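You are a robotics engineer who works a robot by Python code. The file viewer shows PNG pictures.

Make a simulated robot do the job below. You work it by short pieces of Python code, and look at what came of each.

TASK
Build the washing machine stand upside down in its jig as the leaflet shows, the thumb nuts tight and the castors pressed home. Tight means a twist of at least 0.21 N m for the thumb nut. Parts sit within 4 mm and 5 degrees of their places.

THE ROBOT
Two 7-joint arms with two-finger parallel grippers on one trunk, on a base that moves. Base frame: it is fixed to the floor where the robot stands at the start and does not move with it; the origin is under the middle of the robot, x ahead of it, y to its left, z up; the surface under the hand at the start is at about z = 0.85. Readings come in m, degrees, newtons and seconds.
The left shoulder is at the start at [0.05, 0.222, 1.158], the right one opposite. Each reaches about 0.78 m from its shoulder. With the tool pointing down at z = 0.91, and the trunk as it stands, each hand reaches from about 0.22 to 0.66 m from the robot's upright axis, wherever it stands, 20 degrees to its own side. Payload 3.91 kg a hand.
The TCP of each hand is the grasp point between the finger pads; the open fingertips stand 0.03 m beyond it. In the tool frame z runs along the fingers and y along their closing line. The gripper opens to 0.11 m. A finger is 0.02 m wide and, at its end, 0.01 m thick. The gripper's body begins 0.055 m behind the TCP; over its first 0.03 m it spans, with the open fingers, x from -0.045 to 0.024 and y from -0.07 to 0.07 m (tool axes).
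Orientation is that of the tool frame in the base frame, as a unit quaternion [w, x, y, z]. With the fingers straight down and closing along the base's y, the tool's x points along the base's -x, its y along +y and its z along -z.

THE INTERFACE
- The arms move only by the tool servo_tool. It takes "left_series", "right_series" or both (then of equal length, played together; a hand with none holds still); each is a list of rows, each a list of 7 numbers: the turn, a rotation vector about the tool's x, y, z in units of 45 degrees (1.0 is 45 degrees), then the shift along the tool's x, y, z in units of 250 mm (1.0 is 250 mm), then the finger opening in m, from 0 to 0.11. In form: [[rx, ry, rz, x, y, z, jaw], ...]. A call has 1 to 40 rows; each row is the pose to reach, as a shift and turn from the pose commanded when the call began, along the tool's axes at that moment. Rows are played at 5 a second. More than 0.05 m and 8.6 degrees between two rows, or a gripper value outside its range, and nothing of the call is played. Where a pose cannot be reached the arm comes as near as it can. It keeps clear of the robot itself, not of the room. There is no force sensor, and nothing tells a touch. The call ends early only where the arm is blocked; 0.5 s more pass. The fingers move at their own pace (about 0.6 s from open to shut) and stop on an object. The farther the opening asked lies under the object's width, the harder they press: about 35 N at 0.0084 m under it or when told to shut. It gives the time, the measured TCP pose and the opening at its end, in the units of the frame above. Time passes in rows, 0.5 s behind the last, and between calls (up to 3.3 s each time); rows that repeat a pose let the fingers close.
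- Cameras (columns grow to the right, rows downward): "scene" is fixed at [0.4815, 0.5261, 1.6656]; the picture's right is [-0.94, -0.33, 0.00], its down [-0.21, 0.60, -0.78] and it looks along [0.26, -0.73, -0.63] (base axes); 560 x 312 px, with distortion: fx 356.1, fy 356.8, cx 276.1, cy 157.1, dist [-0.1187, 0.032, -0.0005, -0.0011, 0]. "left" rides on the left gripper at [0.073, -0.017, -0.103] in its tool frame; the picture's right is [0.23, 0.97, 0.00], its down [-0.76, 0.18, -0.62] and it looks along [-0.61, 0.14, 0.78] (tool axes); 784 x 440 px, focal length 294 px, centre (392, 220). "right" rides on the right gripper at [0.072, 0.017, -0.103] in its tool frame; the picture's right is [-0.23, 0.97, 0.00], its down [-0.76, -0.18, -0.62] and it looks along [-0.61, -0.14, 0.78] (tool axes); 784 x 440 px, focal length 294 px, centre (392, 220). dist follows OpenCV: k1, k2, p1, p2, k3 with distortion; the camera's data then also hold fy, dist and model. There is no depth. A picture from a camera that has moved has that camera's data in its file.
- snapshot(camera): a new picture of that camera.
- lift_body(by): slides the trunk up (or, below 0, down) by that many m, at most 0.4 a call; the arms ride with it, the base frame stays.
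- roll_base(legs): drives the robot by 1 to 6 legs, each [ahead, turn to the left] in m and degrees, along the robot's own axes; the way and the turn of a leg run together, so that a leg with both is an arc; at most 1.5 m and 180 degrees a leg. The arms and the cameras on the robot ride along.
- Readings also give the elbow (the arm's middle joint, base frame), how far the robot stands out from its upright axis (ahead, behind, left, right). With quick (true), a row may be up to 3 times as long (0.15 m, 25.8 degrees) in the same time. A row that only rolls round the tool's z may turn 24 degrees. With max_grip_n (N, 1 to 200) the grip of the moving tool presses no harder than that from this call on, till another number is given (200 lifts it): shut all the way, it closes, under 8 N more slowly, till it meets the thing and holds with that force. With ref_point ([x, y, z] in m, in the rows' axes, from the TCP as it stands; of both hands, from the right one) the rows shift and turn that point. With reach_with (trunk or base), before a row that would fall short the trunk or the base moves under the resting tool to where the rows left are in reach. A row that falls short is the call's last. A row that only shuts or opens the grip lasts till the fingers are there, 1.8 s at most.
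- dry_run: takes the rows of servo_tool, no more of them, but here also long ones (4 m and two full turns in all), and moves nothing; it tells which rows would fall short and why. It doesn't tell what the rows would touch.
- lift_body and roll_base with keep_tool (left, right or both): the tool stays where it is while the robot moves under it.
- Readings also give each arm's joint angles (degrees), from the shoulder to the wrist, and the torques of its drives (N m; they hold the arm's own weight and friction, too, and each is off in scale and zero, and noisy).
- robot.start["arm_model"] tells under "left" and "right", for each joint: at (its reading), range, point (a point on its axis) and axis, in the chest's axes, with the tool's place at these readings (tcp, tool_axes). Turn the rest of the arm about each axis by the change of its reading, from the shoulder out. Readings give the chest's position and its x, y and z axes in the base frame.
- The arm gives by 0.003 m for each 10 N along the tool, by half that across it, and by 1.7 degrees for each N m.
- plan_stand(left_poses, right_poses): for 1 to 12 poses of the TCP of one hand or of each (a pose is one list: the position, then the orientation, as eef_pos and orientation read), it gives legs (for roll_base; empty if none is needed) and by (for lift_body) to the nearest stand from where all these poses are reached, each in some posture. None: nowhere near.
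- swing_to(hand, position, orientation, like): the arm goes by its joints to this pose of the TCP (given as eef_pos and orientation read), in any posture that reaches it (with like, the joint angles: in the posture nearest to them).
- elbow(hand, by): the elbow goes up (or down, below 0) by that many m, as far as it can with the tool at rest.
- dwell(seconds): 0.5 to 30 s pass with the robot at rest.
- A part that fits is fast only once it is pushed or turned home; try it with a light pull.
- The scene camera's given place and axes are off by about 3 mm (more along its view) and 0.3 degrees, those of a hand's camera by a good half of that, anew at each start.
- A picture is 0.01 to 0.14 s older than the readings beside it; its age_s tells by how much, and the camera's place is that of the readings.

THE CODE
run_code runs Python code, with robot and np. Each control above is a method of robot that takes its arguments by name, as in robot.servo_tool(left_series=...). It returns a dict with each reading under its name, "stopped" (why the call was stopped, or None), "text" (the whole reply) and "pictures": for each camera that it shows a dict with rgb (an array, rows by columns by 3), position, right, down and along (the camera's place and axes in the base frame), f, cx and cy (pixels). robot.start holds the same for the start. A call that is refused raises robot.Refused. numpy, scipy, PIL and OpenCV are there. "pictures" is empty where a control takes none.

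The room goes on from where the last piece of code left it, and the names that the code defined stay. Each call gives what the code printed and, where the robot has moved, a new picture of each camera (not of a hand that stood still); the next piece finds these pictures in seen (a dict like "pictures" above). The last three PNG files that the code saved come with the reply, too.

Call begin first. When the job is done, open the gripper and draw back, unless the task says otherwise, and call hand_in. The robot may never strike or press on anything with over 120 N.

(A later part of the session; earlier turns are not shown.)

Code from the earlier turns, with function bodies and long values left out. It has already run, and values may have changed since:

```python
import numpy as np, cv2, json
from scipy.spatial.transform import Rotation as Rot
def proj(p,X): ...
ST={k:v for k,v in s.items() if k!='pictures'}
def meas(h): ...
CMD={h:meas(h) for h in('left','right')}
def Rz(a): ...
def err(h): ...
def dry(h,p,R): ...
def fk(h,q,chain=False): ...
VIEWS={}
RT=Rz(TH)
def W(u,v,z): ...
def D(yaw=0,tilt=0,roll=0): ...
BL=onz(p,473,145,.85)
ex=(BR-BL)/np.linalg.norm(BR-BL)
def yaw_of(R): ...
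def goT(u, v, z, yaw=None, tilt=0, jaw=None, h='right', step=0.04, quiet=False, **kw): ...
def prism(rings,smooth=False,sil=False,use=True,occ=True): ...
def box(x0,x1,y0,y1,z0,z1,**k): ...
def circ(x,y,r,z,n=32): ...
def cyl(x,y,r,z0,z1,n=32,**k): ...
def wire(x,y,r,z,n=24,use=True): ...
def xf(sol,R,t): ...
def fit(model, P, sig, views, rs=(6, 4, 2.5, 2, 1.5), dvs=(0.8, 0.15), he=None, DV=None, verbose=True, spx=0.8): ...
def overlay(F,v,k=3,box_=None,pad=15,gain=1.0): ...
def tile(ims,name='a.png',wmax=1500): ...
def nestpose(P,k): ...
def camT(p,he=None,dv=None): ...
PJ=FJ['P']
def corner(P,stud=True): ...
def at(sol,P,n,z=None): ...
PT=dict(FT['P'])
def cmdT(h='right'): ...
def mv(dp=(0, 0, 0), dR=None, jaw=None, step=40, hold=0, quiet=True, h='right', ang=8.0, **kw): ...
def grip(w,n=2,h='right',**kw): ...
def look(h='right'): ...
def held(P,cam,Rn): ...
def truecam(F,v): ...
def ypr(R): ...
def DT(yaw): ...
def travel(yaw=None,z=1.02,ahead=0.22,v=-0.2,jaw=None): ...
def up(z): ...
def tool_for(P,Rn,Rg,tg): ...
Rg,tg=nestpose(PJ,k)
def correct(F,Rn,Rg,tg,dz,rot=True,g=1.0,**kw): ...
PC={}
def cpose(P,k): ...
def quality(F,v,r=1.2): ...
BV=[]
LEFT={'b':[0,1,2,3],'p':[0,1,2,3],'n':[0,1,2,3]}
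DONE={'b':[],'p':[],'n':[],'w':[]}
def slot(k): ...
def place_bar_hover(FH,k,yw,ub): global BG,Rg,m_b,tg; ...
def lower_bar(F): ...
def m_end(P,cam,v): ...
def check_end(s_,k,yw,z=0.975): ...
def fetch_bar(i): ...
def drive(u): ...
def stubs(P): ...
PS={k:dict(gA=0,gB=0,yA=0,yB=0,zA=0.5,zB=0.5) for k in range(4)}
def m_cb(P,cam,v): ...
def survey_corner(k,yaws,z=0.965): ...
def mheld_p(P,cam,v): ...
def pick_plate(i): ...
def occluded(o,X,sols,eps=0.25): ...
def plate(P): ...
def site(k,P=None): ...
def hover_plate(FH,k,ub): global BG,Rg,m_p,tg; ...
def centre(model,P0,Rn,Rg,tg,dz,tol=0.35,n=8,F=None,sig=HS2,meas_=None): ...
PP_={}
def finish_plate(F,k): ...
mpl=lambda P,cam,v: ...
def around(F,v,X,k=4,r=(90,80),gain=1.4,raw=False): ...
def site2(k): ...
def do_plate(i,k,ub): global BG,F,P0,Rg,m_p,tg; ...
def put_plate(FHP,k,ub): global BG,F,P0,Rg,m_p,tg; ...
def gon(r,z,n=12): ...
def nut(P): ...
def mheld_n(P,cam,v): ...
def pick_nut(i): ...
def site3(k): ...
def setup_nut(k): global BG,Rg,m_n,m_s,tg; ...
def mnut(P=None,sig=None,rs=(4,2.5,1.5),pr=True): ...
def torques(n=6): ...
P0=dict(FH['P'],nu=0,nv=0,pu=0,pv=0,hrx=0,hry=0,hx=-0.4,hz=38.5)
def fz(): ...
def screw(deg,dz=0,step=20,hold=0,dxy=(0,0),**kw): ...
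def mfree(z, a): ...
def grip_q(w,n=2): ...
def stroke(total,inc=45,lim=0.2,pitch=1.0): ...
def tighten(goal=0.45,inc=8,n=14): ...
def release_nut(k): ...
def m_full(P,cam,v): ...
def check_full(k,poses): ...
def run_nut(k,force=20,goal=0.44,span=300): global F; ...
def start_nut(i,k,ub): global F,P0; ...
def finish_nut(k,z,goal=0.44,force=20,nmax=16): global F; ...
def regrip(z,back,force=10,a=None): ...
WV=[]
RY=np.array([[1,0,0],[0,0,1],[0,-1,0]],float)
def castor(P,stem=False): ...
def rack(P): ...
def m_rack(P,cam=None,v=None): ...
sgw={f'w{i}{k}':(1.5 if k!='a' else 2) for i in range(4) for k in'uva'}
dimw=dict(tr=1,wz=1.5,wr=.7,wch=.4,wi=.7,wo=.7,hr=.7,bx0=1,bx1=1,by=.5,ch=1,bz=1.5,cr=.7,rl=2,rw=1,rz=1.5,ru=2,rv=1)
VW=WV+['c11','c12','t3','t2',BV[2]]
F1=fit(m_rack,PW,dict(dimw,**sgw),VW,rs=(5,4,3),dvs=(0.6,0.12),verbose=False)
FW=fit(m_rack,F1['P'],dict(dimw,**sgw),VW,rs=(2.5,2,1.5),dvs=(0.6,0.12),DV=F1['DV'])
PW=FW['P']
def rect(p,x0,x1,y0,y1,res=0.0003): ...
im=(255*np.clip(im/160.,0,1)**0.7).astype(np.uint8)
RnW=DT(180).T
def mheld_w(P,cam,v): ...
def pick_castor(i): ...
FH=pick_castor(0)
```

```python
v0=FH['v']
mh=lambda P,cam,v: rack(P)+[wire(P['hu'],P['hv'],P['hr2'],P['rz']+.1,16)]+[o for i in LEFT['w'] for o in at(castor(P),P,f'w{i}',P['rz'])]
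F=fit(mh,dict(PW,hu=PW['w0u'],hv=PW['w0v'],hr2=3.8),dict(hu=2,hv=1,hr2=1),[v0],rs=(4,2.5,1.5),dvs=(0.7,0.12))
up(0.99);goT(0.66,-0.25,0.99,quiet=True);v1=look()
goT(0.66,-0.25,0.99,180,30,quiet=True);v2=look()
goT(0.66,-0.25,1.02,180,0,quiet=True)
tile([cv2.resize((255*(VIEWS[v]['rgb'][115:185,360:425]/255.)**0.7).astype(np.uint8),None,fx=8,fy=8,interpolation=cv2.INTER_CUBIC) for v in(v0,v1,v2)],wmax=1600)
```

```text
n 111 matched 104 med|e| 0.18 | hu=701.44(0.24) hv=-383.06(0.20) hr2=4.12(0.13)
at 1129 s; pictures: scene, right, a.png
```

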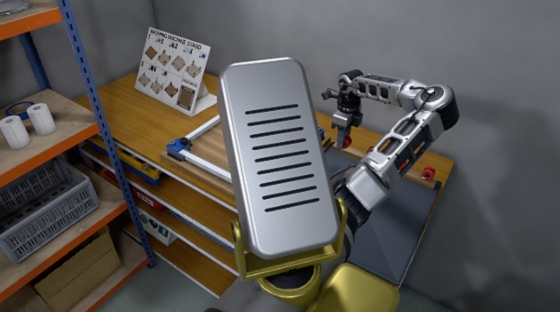

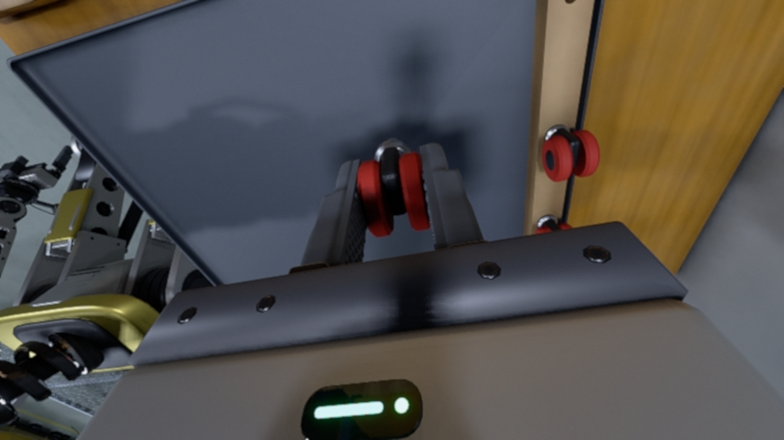

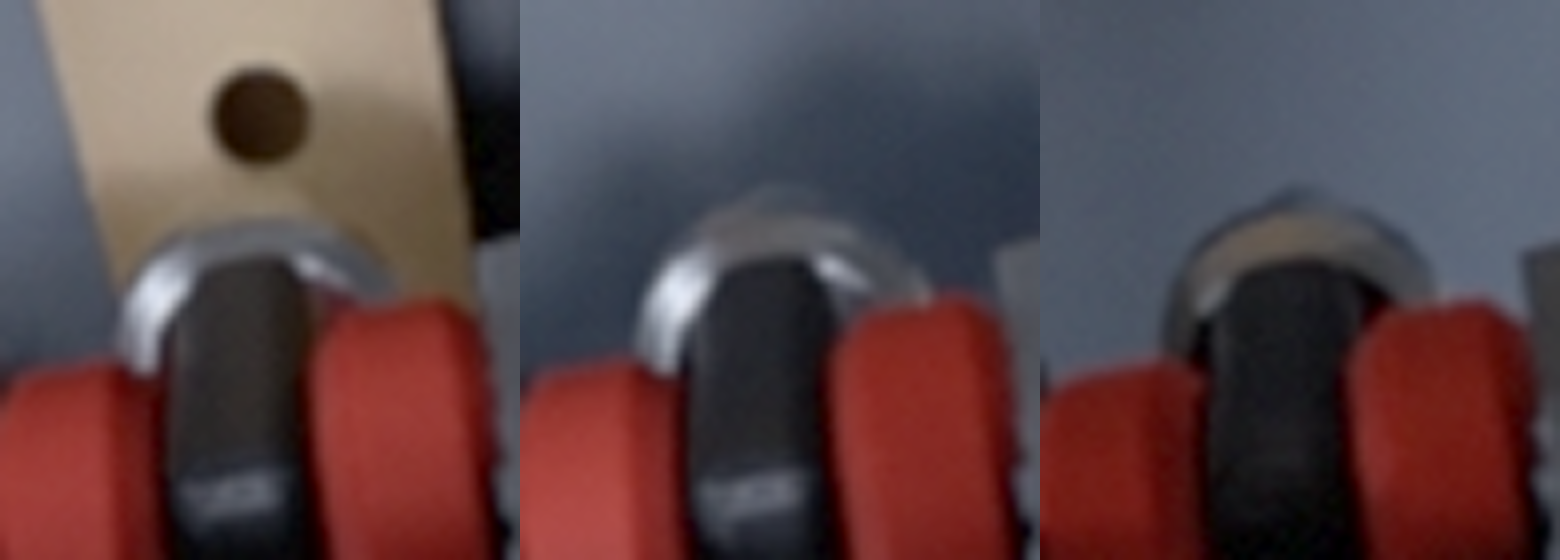

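```python
d_=1.85
PW.update(tr=PW['tr']-d_,bx0=PW['bx0']+d_,bx1=PW['bx1']+d_,cr=9,ch=3.5)
for i in range(4): PW[f'w{i}u']-=d_
def castor(P,stem=False):
    o=[];c=np.array([-P['tr'],0,P['wz']])
    for sg_ in(1,-1):
        r,ch=P['wr'],P['wch']
        w=prism([circ(0,0,r-ch,sg_*P['wi']),circ(0,0,r,sg_*(P['wi']+ch)),circ(0,0,r,sg_*(P['wo']-ch)),circ(0,0,r-ch,sg_*P['wo'])],smooth=True,sil=True)
        o+=xf([w,wire(0,0,P['hr'],sg_*(P['wo']+0.3),24)],RY,c)
    o+=[box(P['bx0'],P['bx1'],-P['by'],P['by'],P['ch'],P['bz'],sil=True),cyl(0,0,P['cr'],P['c0'],P['ch'],24,sil=True)]
    if stem: o+=[cyl(0,0,P['sr'],-P['sl'],P['c0'],16,sil=True,use=False)]
    return o
PW['c0']=0.5
LEFT['w']=[0,1,2,3]
FW=fit(m_rack,PW,dict(cr=.7,c0=1,ch=1,bx1=.5),WV,rs=(2.5,2,1.5),dvs=(0.6,0.12),DV=FW['DV']);PW=FW['P'];LEFT['w']=[1,2,3]
FH=fit(mheld_w,dict(PW,hx=2.1,hy=0,hz=42,hrx=0,hry=0,hrz=0),dict(hx=.5,hy=.3,hz=.7,hrx=.4,hry=.5,hrz=.5),[v0,v1,v2],rs=(3,2,1.5),dvs=(1e-3,1e-3))
c=camT(VIEWS[v2]);u_,v_=360+(1298-1040+.5)/8-.5,115+(186+.5)/8-.5
d=c[3].T@c[1]@[(u_-391.5)/294.2,(v_-219.5)/294.2,1];o=c[3].T@(c[0]-c[2])
for r in(0,2,3.3):
    t=(FH['P']['hx']+r-o[0])/d[0];print(r,o+d*t,'stem length',(o+d*t)[2]-FH['P']['hz'])
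tile([overlay(FH,v1,6,(340,120,445,245),gain=1.6),around(FW,WV[3],[700,-384,880],k=10,r=(35,30),gain=1.6)])
```

```text
n 2500 matched 2320 med|e| 0.18 | cr=9.51(0.10) c0=0.04(0.11) ch=4.50(0.18) bx1=7.96(0.13)
n 249 matched 207 med|e| 0.38 | hx=2.01(0.21) hy=0.10(0.12) hz=42.53(0.32) hrx=0.01(0.19) hry=-0.17(0.39) hrz=0.36(0.22)
0 [ 2.0149 -0.1473 66.9763] stem length 24.444695178899394
2 [ 4.0149  0.316  62.1232] stem length 19.591585963603166
3.3 [ 5.3149  0.6172 58.9687] stem length 16.437064973660625
at 1129 s; pictures: a.png
```

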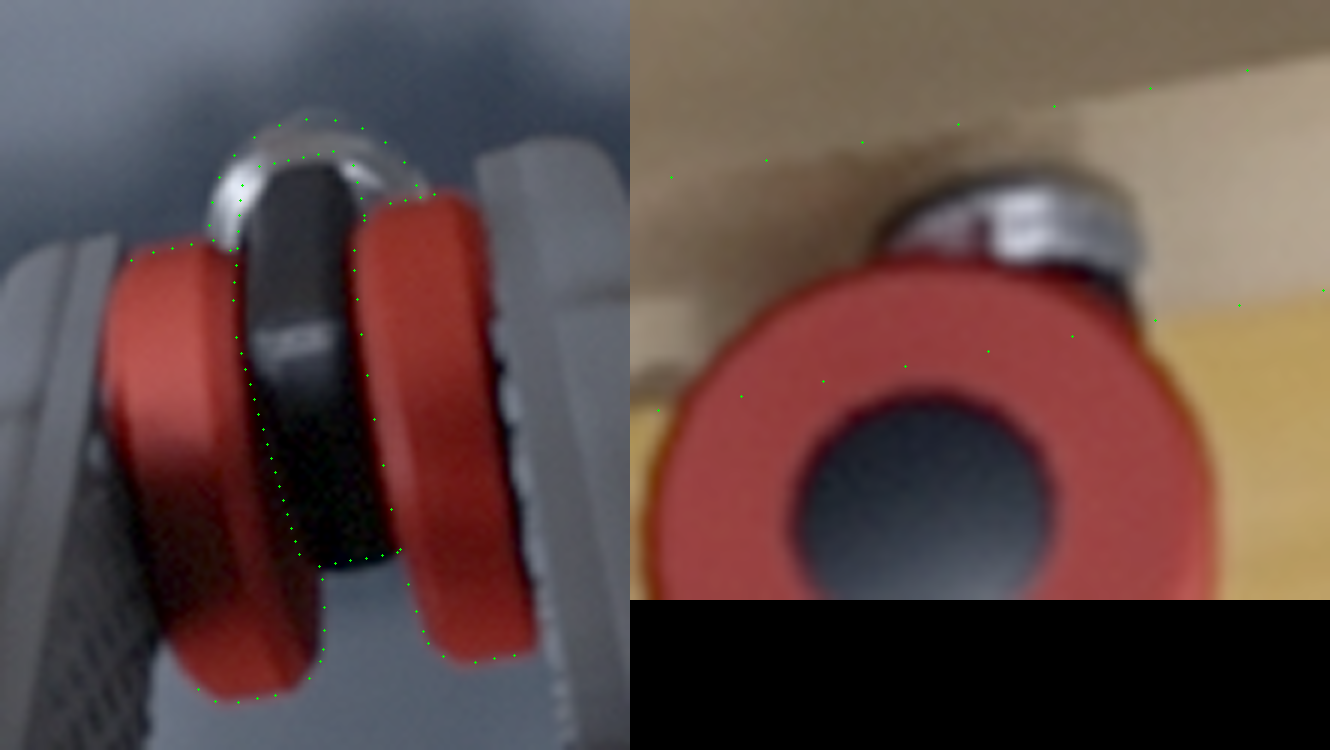

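```python
def castor_h(P):
    o=castor(P,True);o[-2]['use']=False;return o
def mheld_w(P,cam,v): return xf(castor_h(P),*held(P,cam,RnW))
FH=fit(mheld_w,dict(PW,hx=2.2,hy=0,hz=42.7,hrx=0,hry=0,hrz=0),dict(hx=.4,hy=.3,hz=.5,hrx=.3,hry=.4,hrz=.5),[v0,v1,v2],rs=(3,2,1.5),dvs=(1e-3,1e-3))
SW=dict(hx=.3,hy=.2,hz=.3,hrx=.2,hry=.3,hrz=.3,nu=.6,nv=.6,pu=.4,pv=.4)
def setup_castor(k):
    global m_w,tg,Rg,m_s
    N_,C_,P_,ts=site3(k);I=np.eye(3);Rg,tc=cpose(dict(PC[k],dz=0.4),k);tg=tc+[0,0,45]
    C_=[o for j,o in enumerate(C_) if j!=10]   # stud is hidden in the nut
    NU=xf([cyl(0,0,14.7,6.4,18.3,24),wire(0,0,4.3,18.4,16)],I,ts+[0,0,-10.7])
    m_s=lambda P: xf(N_,I,np.array([P['nu'],P['nv'],0]))+C_+xf(P_[:2],I,np.array([P['pu'],P['pv'],0]))+NU
    m_w=lambda P,cam,v: m_s(P)+xf(castor_h(P),*held(P,cam,RnW))
def mcast(rs=(4,2.5,1.5),sig=None):
    v=look();F=fit(m_w,P0,sig or SW,[v],rs=rs,dvs=(0.7,0.12),verbose=False);c=truecam(F,v)
    Rh,th=held(F['P'],c,RnW);F['v']=v;F['c']=c;F['er']=ypr(Rh@Rg.T);tip=th+Rh@[0,0,-17];F['e']=np.array([*(tip-tg)[:2],(th-tg)[2]])
    print(v,'stem',np.round(F['e'],2),np.round(F['er'],1),'| hand',np.round([F['P'][k] for k in('hx','hy','hz','hry')],2),'| tcp-cmd',np.round(c[2]-cmdT()[0],1),'T',ST['right_joint torques'])
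    return F
def hover_castor(FHP,k,ub):
    global P0,F
    up(1.03);travel([180,270,90,90][k],z=1.03);drive(ub);setup_castor(k)
    P0=dict(FHP,nu=0,nv=0,pu=0,pv=0)
    tp,tR=tool_for(P0,RnW,Rg,tg)
    if k==2: goT(tp[0]/1000,tp[1]/1000,1.03,60,quiet=True)
    goT(tp[0]/1000,tp[1]/1000,1.03,yaw_of(RT@tR));mv((0,0,tp[2]+32-1030))
    F=mcast(rs=(6,4,2.5,1.5));q=quality(F,F['v']);print('q',q);assert q>0.55
    correct(F,RnW,Rg,tg,24)
    F=centre(None,None,None,None,None,22.5,meas_=mcast,tol=0.35)
    return F
print(len(corner(PT)))
F=hover_castor(FH['P'],1,0.37)
tile([overlay(F,F['v'],4,(290,50,510,250),gain=1.6)])
```

```text
n 213 matched 176 med|e| 0.35 | hx=1.99(0.22) hy=-0.00(0.12) hz=42.69(0.29) hrx=0.11(0.20) hry=-0.02(0.37) hrz=0.44(0.21)
11
right T [ 677.5 -201.1 1029.9] yaw -90.2 err [ 1.1 -1.1 -0.1] [-0.2 -0.  -0.2] w 0.0289 q [  46  121  -51  106  -70   83 -100]
base(T) [ 0.3735  0.3551 -1.2   ] out [0.296, 0.293, 0.447, 0.591] t 1134.3
right T [ 820.4   -8.8 1029.4] yaw -91.0 err [ 0.4  1.5 -0.6] [-0.   0.2 -0.1] w 0.0289 q [ 75  58 -53  92 -98 114 -61]
v292 stem [-0.59  0.64 32.19] [-0.   0.1 -0.3] | hand [ 2.03  0.03 42.73 -0.05] | tcp-cmd [-0.5  0.6  0.2] T [10.92, 2.68, 5.99, 0.63, 0.02, -0.05, -0.02]
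q 0.9092627599243857
v293 stem [-0.04 -1.11 24.05] [-0.   0.1  0.2] | hand [ 2.03  0.05 42.74 -0.05] | tcp-cmd [-0.5 -0.5  0.3] T [10.39, 3.03, 5.98, 1.06, 0.05, -0.11, 0.02]
v294 stem [-0.17  0.07 23.65] [0.  0.2 0.2] | hand [ 2.03  0.04 42.74 -0.04] | tcp-cmd [-0.6  0.   1. ] T [11.15, 2.44, 5.65, 0.5, -0.07, 0.04, 0.0]
v295 stem [-0.39 -0.3  21.79] [0.  0.  0.2] | hand [ 2.03  0.05 42.74 -0.04] | tcp-cmd [-1.  -0.3 -0.1] T [10.28, 3.12, 5.79, 0.78, -0.04, -0.11, 0.0]
v296 stem [-0.42 -0.4  21.74] [0.  0.  0.2] | hand [ 2.02  0.05 42.74 -0.04] | tcp-cmd [-1.3 -0.6 -0.6] T [10.66, 3.0, 5.9, 0.74, 0.03, -0.04, 0.03]
v297 stem [ 0.44  0.4  22.95] [0.  0.1 0.2] | hand [ 2.03  0.04 42.74 -0.04] | tcp-cmd [-0.7 -0.   0.1] T [11.11, 2.28, 5.86, 0.51, -0.06, 0.05, 0.03]
v298 stem [-0.3  -0.43 22.78] [-0.   0.1  0.2] | hand [ 2.03  0.04 42.74 -0.04] | tcp-cmd [-1.1 -0.6  0.2] T [10.23, 3.03, 6.04, 1.0, 0.12, -0.14, 0.0]
v299 stem [-0.34 -0.34 22.78] [0.  0.1 0.2] | hand [ 2.03  0.04 42.74 -0.04] | tcp-cmd [-1.3 -0.8  0.4] T [10.5, 2.57, 5.84, 0.75, 0.01, -0.01, 0.02]
v300 stem [ 0.55  0.54 23.16] [-0.   0.1  0.2] | hand [ 2.03  0.04 42.74 -0.04] | tcp-cmd [-0.6 -0.1  1. ] T [11.17, 2.26, 5.69, 0.54, -0.07, 0.03, 0.02]
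v301 stem [ 0.72  0.39 21.64] [-0.1  0.1  0.2] | hand [ 2.03  0.04 42.74 -0.04] | tcp-cmd [-0.1  0.1 -0.1] T [10.32, 3.13, 5.8, 0.93, -0.04, -0.12, 0.03]
not centred
at 1141 s; pictures: scene, right, left, a.png
```

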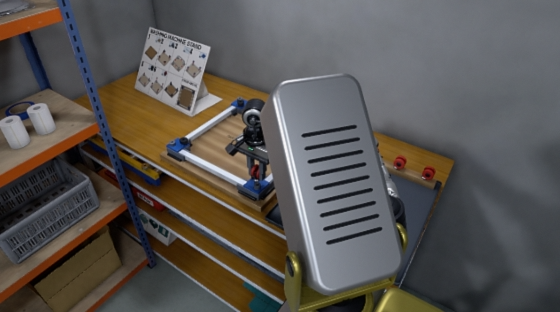

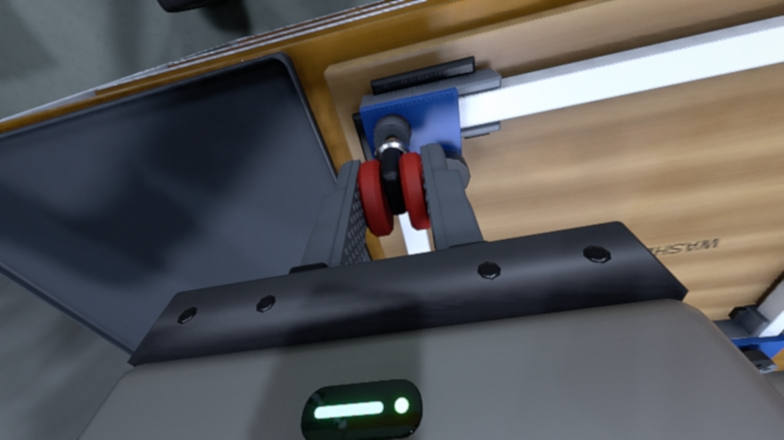

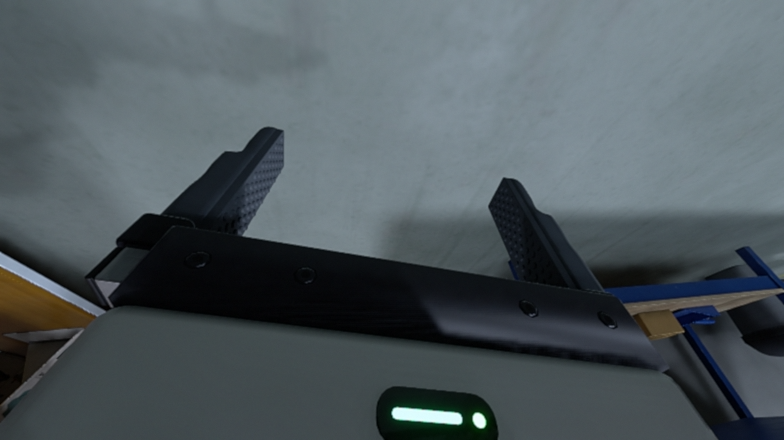

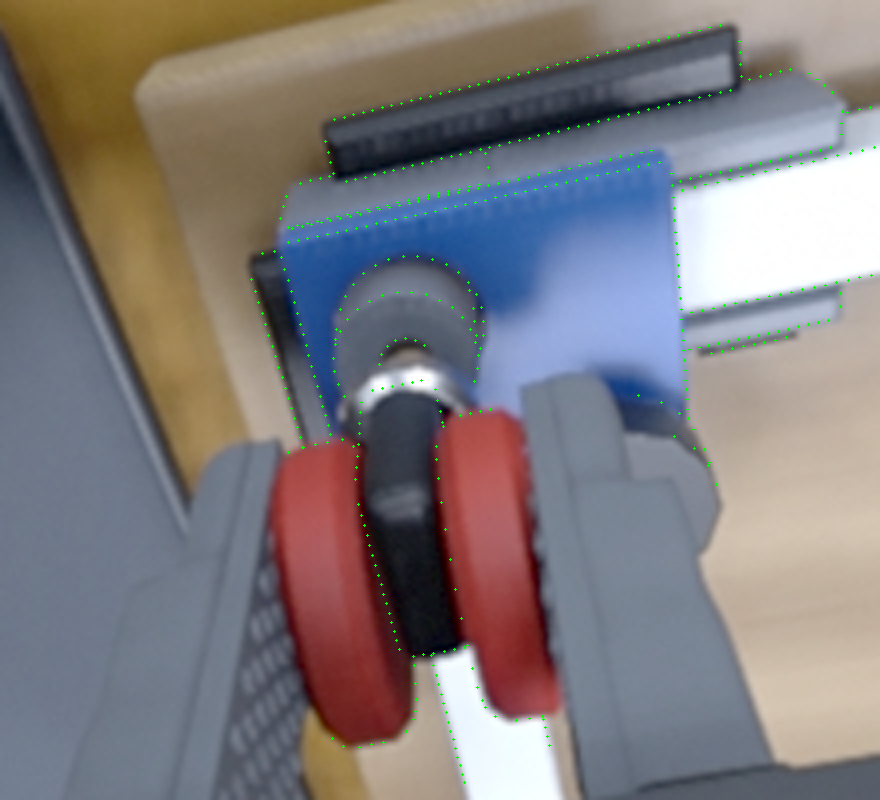

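```python
def descend(F,stop,step=2.5,n=12,g=0.35):
    for j in range(n):
        zz=F['e'][2];d=min(step,zz-stop+0.8)
        mv((-g*F['e'][0],-g*F['e'][1],-d));F=mcast()
        if F['e'][2]>zz-0.35*d: print('stalled');break
        if F['e'][2]<stop: break
    return F
F=descend(F,0.3)
```

```text
v302 stem [ 0.15 -0.18 20.11] [-0.   0.1  0.2] | hand [ 2.03  0.04 42.74 -0.04] | tcp-cmd [-0.4 -0.4  0.9] T [10.3, 2.28, 5.69, 0.52, -0.05, -0.06, 0.01]
v303 stem [-0.3   0.63 17.88] [-0.   0.1  0.2] | hand [ 2.03  0.04 42.74 -0.04] | tcp-cmd [-0.8  0.4  1.1] T [10.24, 3.2, 5.82, 0.86, 0.02, -0.11, 0.0]
v304 stem [-0.2   0.86 14.98] [-0.1  0.1  0.2] | hand [ 2.05  0.05 42.73 -0.06] | tcp-cmd [-0.9  0.9  0.7] T [10.26, 3.12, 5.78, 0.89, -0.03, -0.1, 0.02]
v305 stem [-0.1   0.78 12.59] [-0.1  0.1  0.2] | hand [ 2.05  0.04 42.73 -0.05] | tcp-cmd [-0.8  1.1  0.9] T [10.35, 3.28, 5.87, 1.0, -0.01, -0.1, 0.01]
v306 stem [ 0.09  0.32 10.15] [0.2 0.  0.3] | hand [ 2.07  0.05 42.73 -0.06] | tcp-cmd [-0.8  0.6  0.9] T [9.81, 4.24, 5.85, 0.61, -0.25, 0.27, 0.02]
v307 stem [0.06 0.42 7.48] [0.1 0.1 0.2] | hand [ 2.09  0.05 42.72 -0.07] | tcp-cmd [-0.7  0.9  0.7] T [10.0, 2.95, 5.56, 0.56, -0.22, 0.12, 0.01]
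v308 stem [0.26 0.42 5.41] [0.1 0.2 0.2] | hand [ 2.08  0.05 42.72 -0.06] | tcp-cmd [-0.3  1.1  1.2] T [10.25, 3.57, 5.74, 0.3, -0.53, -0.04, 0.03]
v309 stem [0.21 0.5  3.15] [0.2 0.1 0.3] | hand [ 2.08  0.06 42.73 -0.06] | tcp-cmd [-0.4  1.2  1.4] T [9.94, 4.54, 5.61, 0.22, -0.63, 0.12, 0.01]
v310 stem [0.15 0.64 1.97] [ 0.1 -0.   0.4] | hand [ 2.07  0.06 42.72 -0.07] | tcp-cmd [-0.5  1.6  2.7] T [9.23, 4.34, 4.77, -0.03, -0.56, 0.22, 0.03]
v311 stem [0.16 0.6  1.77] [ 0.1 -0.1  0.3] | hand [ 2.08  0.07 42.72 -0.06] | tcp-cmd [-0.5  1.8  5. ] T [7.3, 3.57, 3.81, -0.57, -0.62, 0.07, -0.01]
stalled
at 1147 s; pictures: scene, right
```

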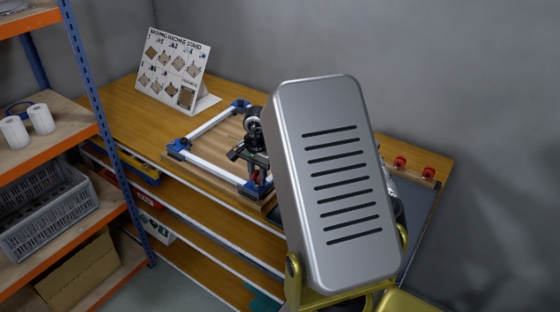

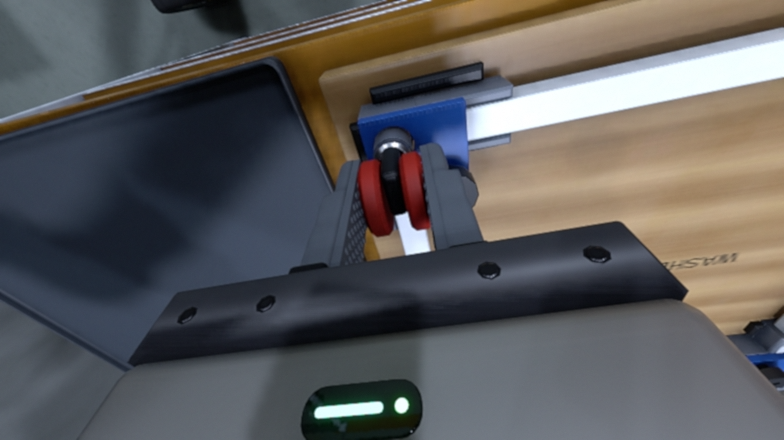

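```python
def force(T0):
    P,Tt,pts,axs=fk('right',ST['right_joint angles'],True);J=np.array([np.cross(a,P-p) for a,p in zip(axs,pts)])
    dT=np.array(ST['right_joint torques'])-T0
    f=np.linalg.lstsq(J[:6],dT[:6],rcond=None)[0];return np.round(f,1)
Tfree=np.array([10.3,3.1,5.8,0.85,0,-0.1,0])
print(force(Tfree))
for j in range(6):
    mv((0,0,-2.5));F=mcast(sig=dict(SW,hz=1));print('    force',force(Tfree),'w',ST['right_width'])
    if F['e'][2]<0.5: break
```

```text
[ 2.  -2.8 -8. ]
v312 stem [0.13 0.6  1.81] [ 0.  -0.1  0.4] | hand [ 2.05  0.06 42.79 -0.06] | tcp-cmd [-0.6  1.9  7.6] T [5.12, 3.53, 2.4, -0.47, -0.55, -0.25, 0.01]
    force [  1.6  -2.6 -12.9] w 0.0289
v313 stem [0.19 0.66 1.84] [ 0.  -0.1  0.3] | hand [ 2.05  0.06 42.79 -0.06] | tcp-cmd [-0.5  1.9 10.1] T [3.23, 2.83, 0.82, -0.68, -0.66, -0.31, 0.04]
    force [  2.5  -2.1 -18.1] w 0.0289
v314 stem [0.21 0.67 1.82] [ 0.  -0.1  0.3] | hand [ 2.07  0.05 42.78 -0.06] | tcp-cmd [-0.5  1.9 12.6] T [1.81, 2.4, -0.16, -0.99, -0.58, -0.42, 0.01]
    force [  3.2  -1.8 -21.9] w 0.0289
FELL SHORT [ 0.889   1.1868 13.8865] [ 0.0164 -0.304   0.2101]
time: 1148.4
left_eef_pos: [0.6648, 0.584, 0.4092]
left_orientation: [0.142, 0.161, 0.973, 0.08]
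left_width: 0.1101
left_joint angles: [-17.7, 9.9, 8.5, 41.1, 14.0, -8.8, -20.7]
left_joint torques: [0.38, 2.85, 0.8, 1.73, 0.04, 0.29, -0.02]
left_elbow: [0.4975, 0.5255, 0.8516]
right_eef_pos: [0.7942, -0.2087, 0.962]
right_orientation: [0.002, 0.79, 0.613, 0.003]
right_width: 0.0289
right_joint angles: [68.4, 61.1, -58.5, 93.7, -99.6, 102.5, -62.0]
right_joint torques: [0.26, 2.2, -1.32, -0.32, -0.2, -0.42, 0.08]
right_elbow: [0.5171, -0.2567, 1.0907]
right joints allow a turn about the tool's z of: [230.0, -110.0]
trunk travel left (down, up): [-0.381, 0.102]
robot x, y, heading: [0.4479, 0.2543, -15.2]
stands out: [0.513, 0.293, 0.448, 0.542]
chest position: [0.4436, 0.2555, 1.1399]
chest axes: [[0.9654, -0.2606, 0.0019], [0.2606, 0.9654, -0.0014], [-0.0014, 0.0019, 1.0]]
Traceback (most recent call last):
  File "code88", line 9, in <module>
    mv((0,0,-2.5));F=mcast(sig=dict(SW,hz=1));print('    force',force(Tfree),'w',ST['right_width'])
    ~~^^^^^^^^^^^^
  File "code28", line 8, in mv
    r=play(h,poses,[JAW[h] if jaw is None else jaw]*len(poses),**kw)
  File "code11", line 16, in play
    print('FELL SHORT',e,a);print(r['text'][:1500]);CMD[h]=meas(h);raise RuntimeError('short')
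                                                                   ^^^^^^^^^^^^^^^^^^^^^^^^^^^
RuntimeError: short
at 1148 s; pictures: scene
```

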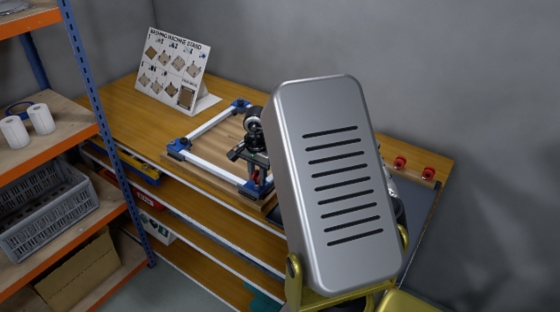

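```python
p_,R_=meas('right');CMD['right']=(p_-np.array([0.889,1.1868,13.8865])/1000,Rot.from_rotvec(-np.radians([0.0164,-0.304,0.2101])).as_matrix()@R_)
F=mcast(sig=dict(SW,hz=1));print('    force',force(Tfree))
for j in range(4):
    mv((0,0,-2.5),tol=(40,6));F=mcast(sig=dict(SW,hz=1));print('    force',force(Tfree),'w',ST['right_width'])
    if F['e'][2]<0.8: break
```

```text
v315 stem [0.38 0.88 2.13] [ 0.  -0.3  0.3] | hand [ 2.08  0.05 42.76 -0.06] | tcp-cmd [-0.5  2.1 15.4] T [0.26, 2.2, -1.32, -0.32, -0.2, -0.42, 0.08]
    force [  0.6  -0.5 -24.5]
v316 stem [0.47 0.87 2.22] [ 0.1 -0.4  0.2] | hand [ 2.07  0.04 42.7  -0.06] | tcp-cmd [-0.5  2.1 17.9] T [-1.46, 2.12, -2.61, -0.97, -0.59, -0.7, 0.01]
    force [  2.8  -1.5 -29.7] w 0.0289
v317 stem [0.51 0.8  1.87] [ 0.1 -0.6  0.2] | hand [ 2.08  0.06 42.71 -0.07] | tcp-cmd [-0.7  2.  20.1] T [-2.82, 1.81, -3.62, -1.35, -0.55, -0.77, 0.0]
    force [  3.6  -1.5 -33.4] w 0.0289
v318 stem [0.6  0.87 1.97] [ 0.  -0.7  0.2] | hand [ 2.1   0.04 42.71 -0.07] | tcp-cmd [-0.7  2.1 22.7] T [-4.14, 1.45, -4.57, -1.47, -0.52, -0.85, -0.01]
    force [  3.9  -1.1 -36.7] w 0.0289
v319 stem [0.78 0.87 2.05] [-0.  -0.7  0.2] | hand [ 2.09  0.05 42.65 -0.07] | tcp-cmd [-0.6  2.1 25.2] T [-6.19, 1.01, -6.08, -1.8, -0.46, -0.95, -0.01]
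    force [  4.5  -0.9 -42. ] w 0.0289
at 1150 s; pictures: scene
```

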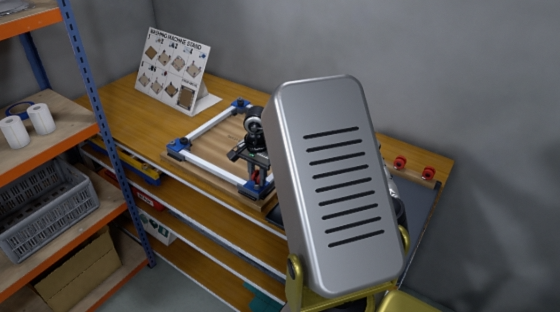

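```python
mv((0,0,20),step=5,tol=(40,6));F=mcast(sig=dict(SW,hz=1));print('    force',force(Tfree))
for j in range(4):
    mv((0,0,2),tol=(40,6));F=mcast(sig=dict(SW,hz=1));print('    force',force(Tfree),'tcp z',round(F['c'][2][2],1),round(meas('right')[0][2]*1000,1))
    if force(Tfree)[2]>4 or F['e'][2]>3.3: break
```

```text
v320 stem [0.77 0.81 1.95] [ 0.  -0.6  0.2] | hand [ 2.07  0.06 42.66 -0.07] | tcp-cmd [-0.5  2.   5.1] T [8.53, 4.15, 4.22, -0.06, -0.5, 0.11, -0.02]
    force [ 0.2 -2.9 -4.7]
v321 stem [0.76 0.74 1.87] [ 0.  -0.5  0.2] | hand [ 2.07  0.06 42.65 -0.07] | tcp-cmd [-0.4  2.   3. ] T [10.03, 4.19, 5.19, 0.11, -0.51, 0.28, -0.03]
    force [-0.  -2.7 -1.1] tcp z 963.1 962.0
v322 stem [0.73 0.76 1.9 ] [ 0.1 -0.6  0.3] | hand [ 2.08  0.05 42.66 -0.07] | tcp-cmd [-0.5  1.9  1. ] T [10.48, 5.26, 6.2, 0.21, -0.39, 0.65, -0.07]
    force [-2.4 -4.   1.8] tcp z 963.2 962.0
v323 stem [0.65 0.8  2.5 ] [ 0.2 -0.4  0.3] | hand [ 2.08  0.05 42.66 -0.07] | tcp-cmd [-0.4  1.9 -0.3] T [12.11, 4.18, 6.97, -0.22, -0.47, 0.56, -0.09]
    force [ 0.9 -3.   3.7] tcp z 963.8 962.6
v324 stem [0.75 0.99 3.1 ] [ 0.2 -0.3  0.3] | hand [ 2.08  0.07 42.67 -0.07] | tcp-cmd [-0.2  2.  -1.7] T [12.47, 3.83, 7.16, 0.35, -0.21, 0.7, -0.02]
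    force [-0.6 -1.7  5.2] tcp z 964.4 965.0
at 1154 s; pictures: scene
```

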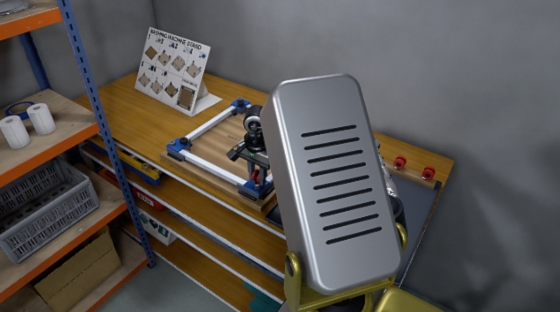

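```python
def split(v):
    N_,C_,P_,ts=site3(1);I=np.eye(3);C_=[o for j,o in enumerate(C_) if j!=10]
    m=lambda P,cam,v: xf(N_,I,np.array([P['nu'],P['nv'],P['nz']]))+C_+xf(P_[:2],I,np.array([P['pu'],P['pv'],0]))+xf(castor_h(P),*held(P,cam,RnW))
    F=fit(m,dict(P0,nz=0),dict(nu=.6,nv=.6,nz=2,pu=.4,pv=.4),[v],rs=(3,2,1.5),dvs=(1.0,0.12),verbose=False);c=truecam(F,v)
    print(v,'castor-corner',np.round(held(F['P'],c,RnW)[1]-tg,2),'nest',np.round([F['P'][k] for k in('nu','nv','nz')],2))
for v in('v319','v321','v322','v323','v324'): split(v)
tile([cv2.resize((255*(VIEWS[v]['rgb'][55:175,345:465]/255.)**0.7).astype(np.uint8),None,fx=6,fy=6,interpolation=cv2.INTER_CUBIC) for v in('v321','v324')])
def shift(a,b,box):
    A=cv2.cvtColor(VIEWS[a]['rgb'][box[1]:box[3],box[0]:box[2]],cv2.COLOR_RGB2GRAY).astype(np.float32);B=cv2.cvtColor(VIEWS[b]['rgb'][box[1]:box[3],box[0]:box[2]],cv2.COLOR_RGB2GRAY).astype(np.float32)
    M=np.eye(2,3,dtype=np.float32);cv2.findTransformECC(A,B,M,cv2.MOTION_TRANSLATION,(3,100,1e-5),None,3);return np.round(M[:,2],2)
for nm,bx in(('fence end',(465,55,492,80)),('plate corner',(452,94,478,122)),('boss',(372,122,414,139)),('board corner',(312,58,345,90))):
    print(nm,shift('v321','v324',bx))
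```

```text
v319 castor-corner [0.49 0.92 2.42] nest [-0.24  0.1   0.62]
v321 castor-corner [0.5  0.82 2.34] nest [-0.29  0.09  0.62]
v322 castor-corner [0.46 0.83 2.37] nest [-0.31  0.16  0.47]
v323 castor-corner [0.48 0.8  2.88] nest [-0.36  0.29  0.32]
v324 castor-corner [0.56 0.88 3.25] nest [-0.29  0.5   0.31]
fence end [-0.37 -0.77]
plate corner [ 0.05 -0.09]
boss [-0.09  0.01]
board corner [ 0.3  -0.73]
at 1154 s; pictures: a.png
```

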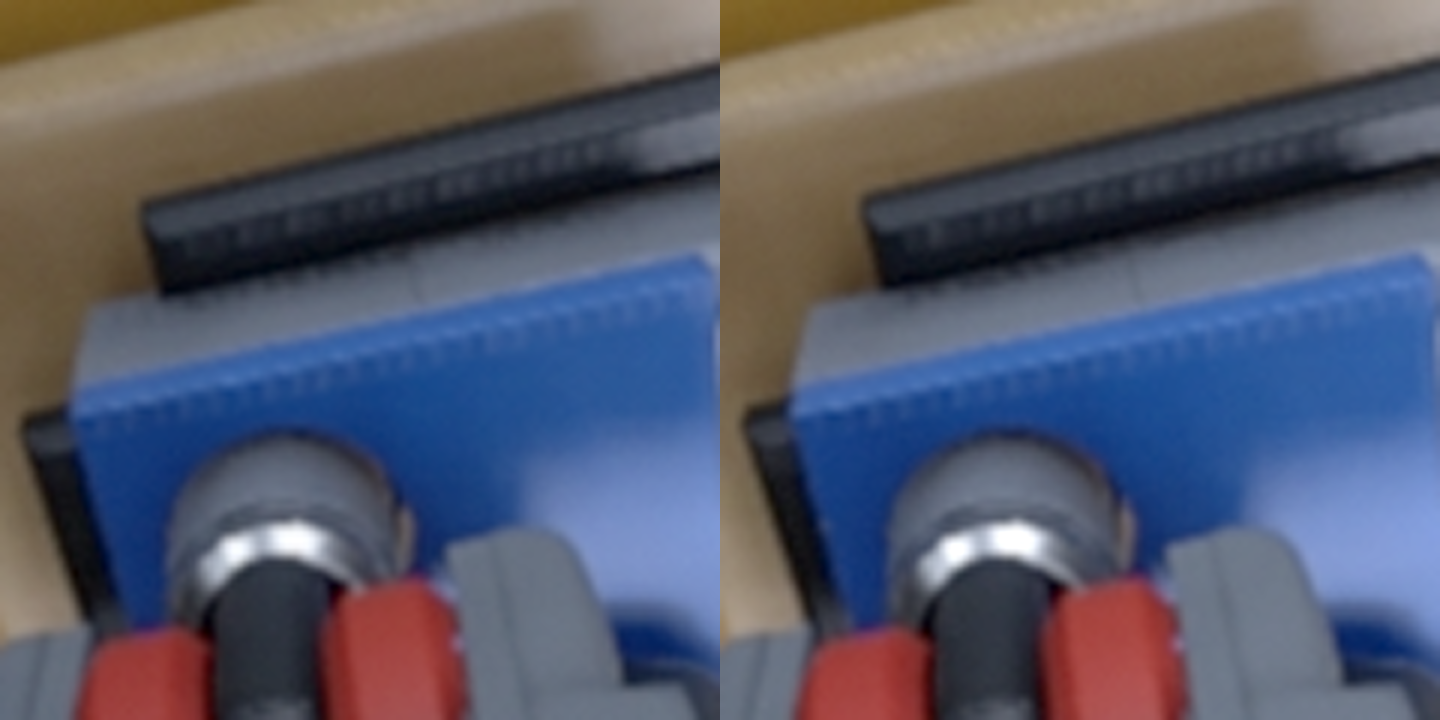

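```python
mv((0,0,-6),step=2,tol=(40,6));print(force(Tfree));mv((0.3,1.2,1.5));grip(0.045,n=2);mv((0,0,45),step=12);DONE['w'].append(1)
def m_done(P,cam,v):
    k=P['k'];Rc_,tc=cpose(P,k)
    return m_full(P,cam,v)+xf(castor(PW),Rc_@Rot.from_rotvec(np.radians([P['wrx'],P['wry'],P['wa']])).as_matrix(),tc+[P['wu'],P['wv'],45+P['wz_']])
RES={}
def check_done(k,poses,zoom=7):
    R,t=nestpose(PJ,k);vs=[]
    for yw,tl,back,z in poses:
        d=np.array([np.cos(np.radians(yw)),np.sin(np.radians(yw)),0]);p=t-d*back
        if cmdT()[0][2]<1005: up(1.01)
        goT(p[0]/1000,p[1]/1000,1.01,yw,tl,jaw=0.11,quiet=True);mv((0,0,z*1000-1010));vs.append(look())
    up(1.02)
    P=dict(PC[k],k=k,**PS[k],**{n:PP_[k][n] for n in('a_','u_','v_')},z_=2.2,nz=0.8,na=0,wu=0,wv=0,wz_=1,wa=0,wrx=0,wry=0);P['dz']=0.4
    F=fit(m_done,P,dict(du=1,dv=1,dz=.5,da=.5,a_=1,u_=.5,v_=.5,z_=1,nz=2,na=10,wu=.7,wv=.7,wz_=2,wa=3,wrx=.5,wry=.5),vs,rs=(4,2.5,1.5),dvs=(0.7,0.12));RES[k]=F
    return [around(F,v,t+[0,0,50],k=zoom,r=(50,45),gain=1.6,raw=True) for v in vs]
ims=check_done(1,[(-90,40,45,0.955),(0,40,45,0.955)]) if False else None
print(dry('right',W(0.82,0.035,0.96),D(-90,45)))
```

```text
[ 1.3 -3.4 -2.8]
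width 0.0445
every row is in reach
at 1157 s; pictures: scene, right
```

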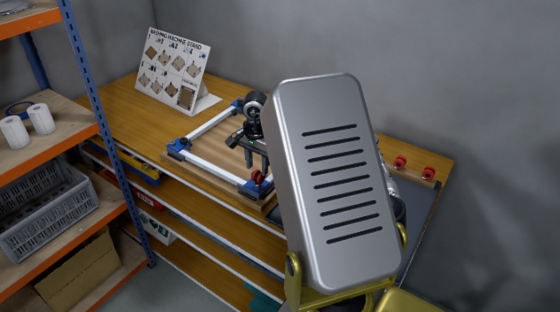

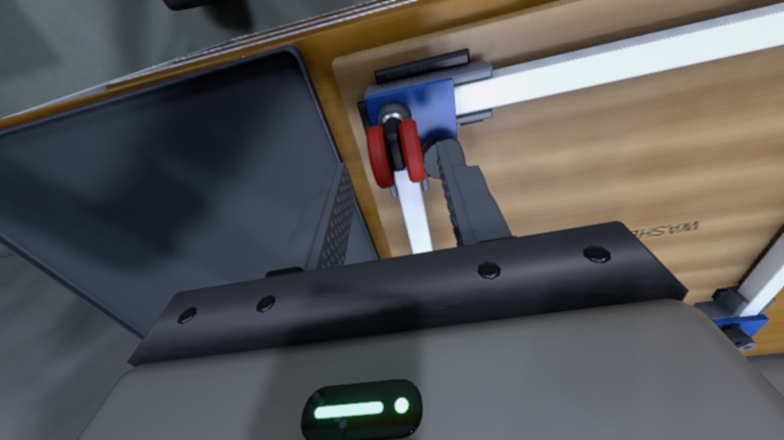

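```python
ims=check_done(1,[(-90,52,55,0.945),(-45,45,55,0.965)])
F=RES[1];v=list(F['DV'])[0]
tile(ims+[around(F,v,nestpose(PJ,1)[1]+[0,0,50],k=7,r=(50,45),gain=1.6)])
```

```text
n 1199 matched 1059 med|e| 0.38 | du=0.82(0.14) dv=-0.34(0.24) dz=0.35(0.14) da=0.04(0.13) a_=-0.60(0.35) u_=0.64(0.18) v_=0.49(0.27) z_=1.81(0.14) nz=0.65(0.17) na=-1.06(4.43) wu=0.31(0.18) wv=0.26(0.28) wz_=0.34(0.14) wa=-0.43(0.47) wrx=-0.10(0.28) wry=0.12(0.43)
at 1164 s; pictures: scene, right, a.png
```

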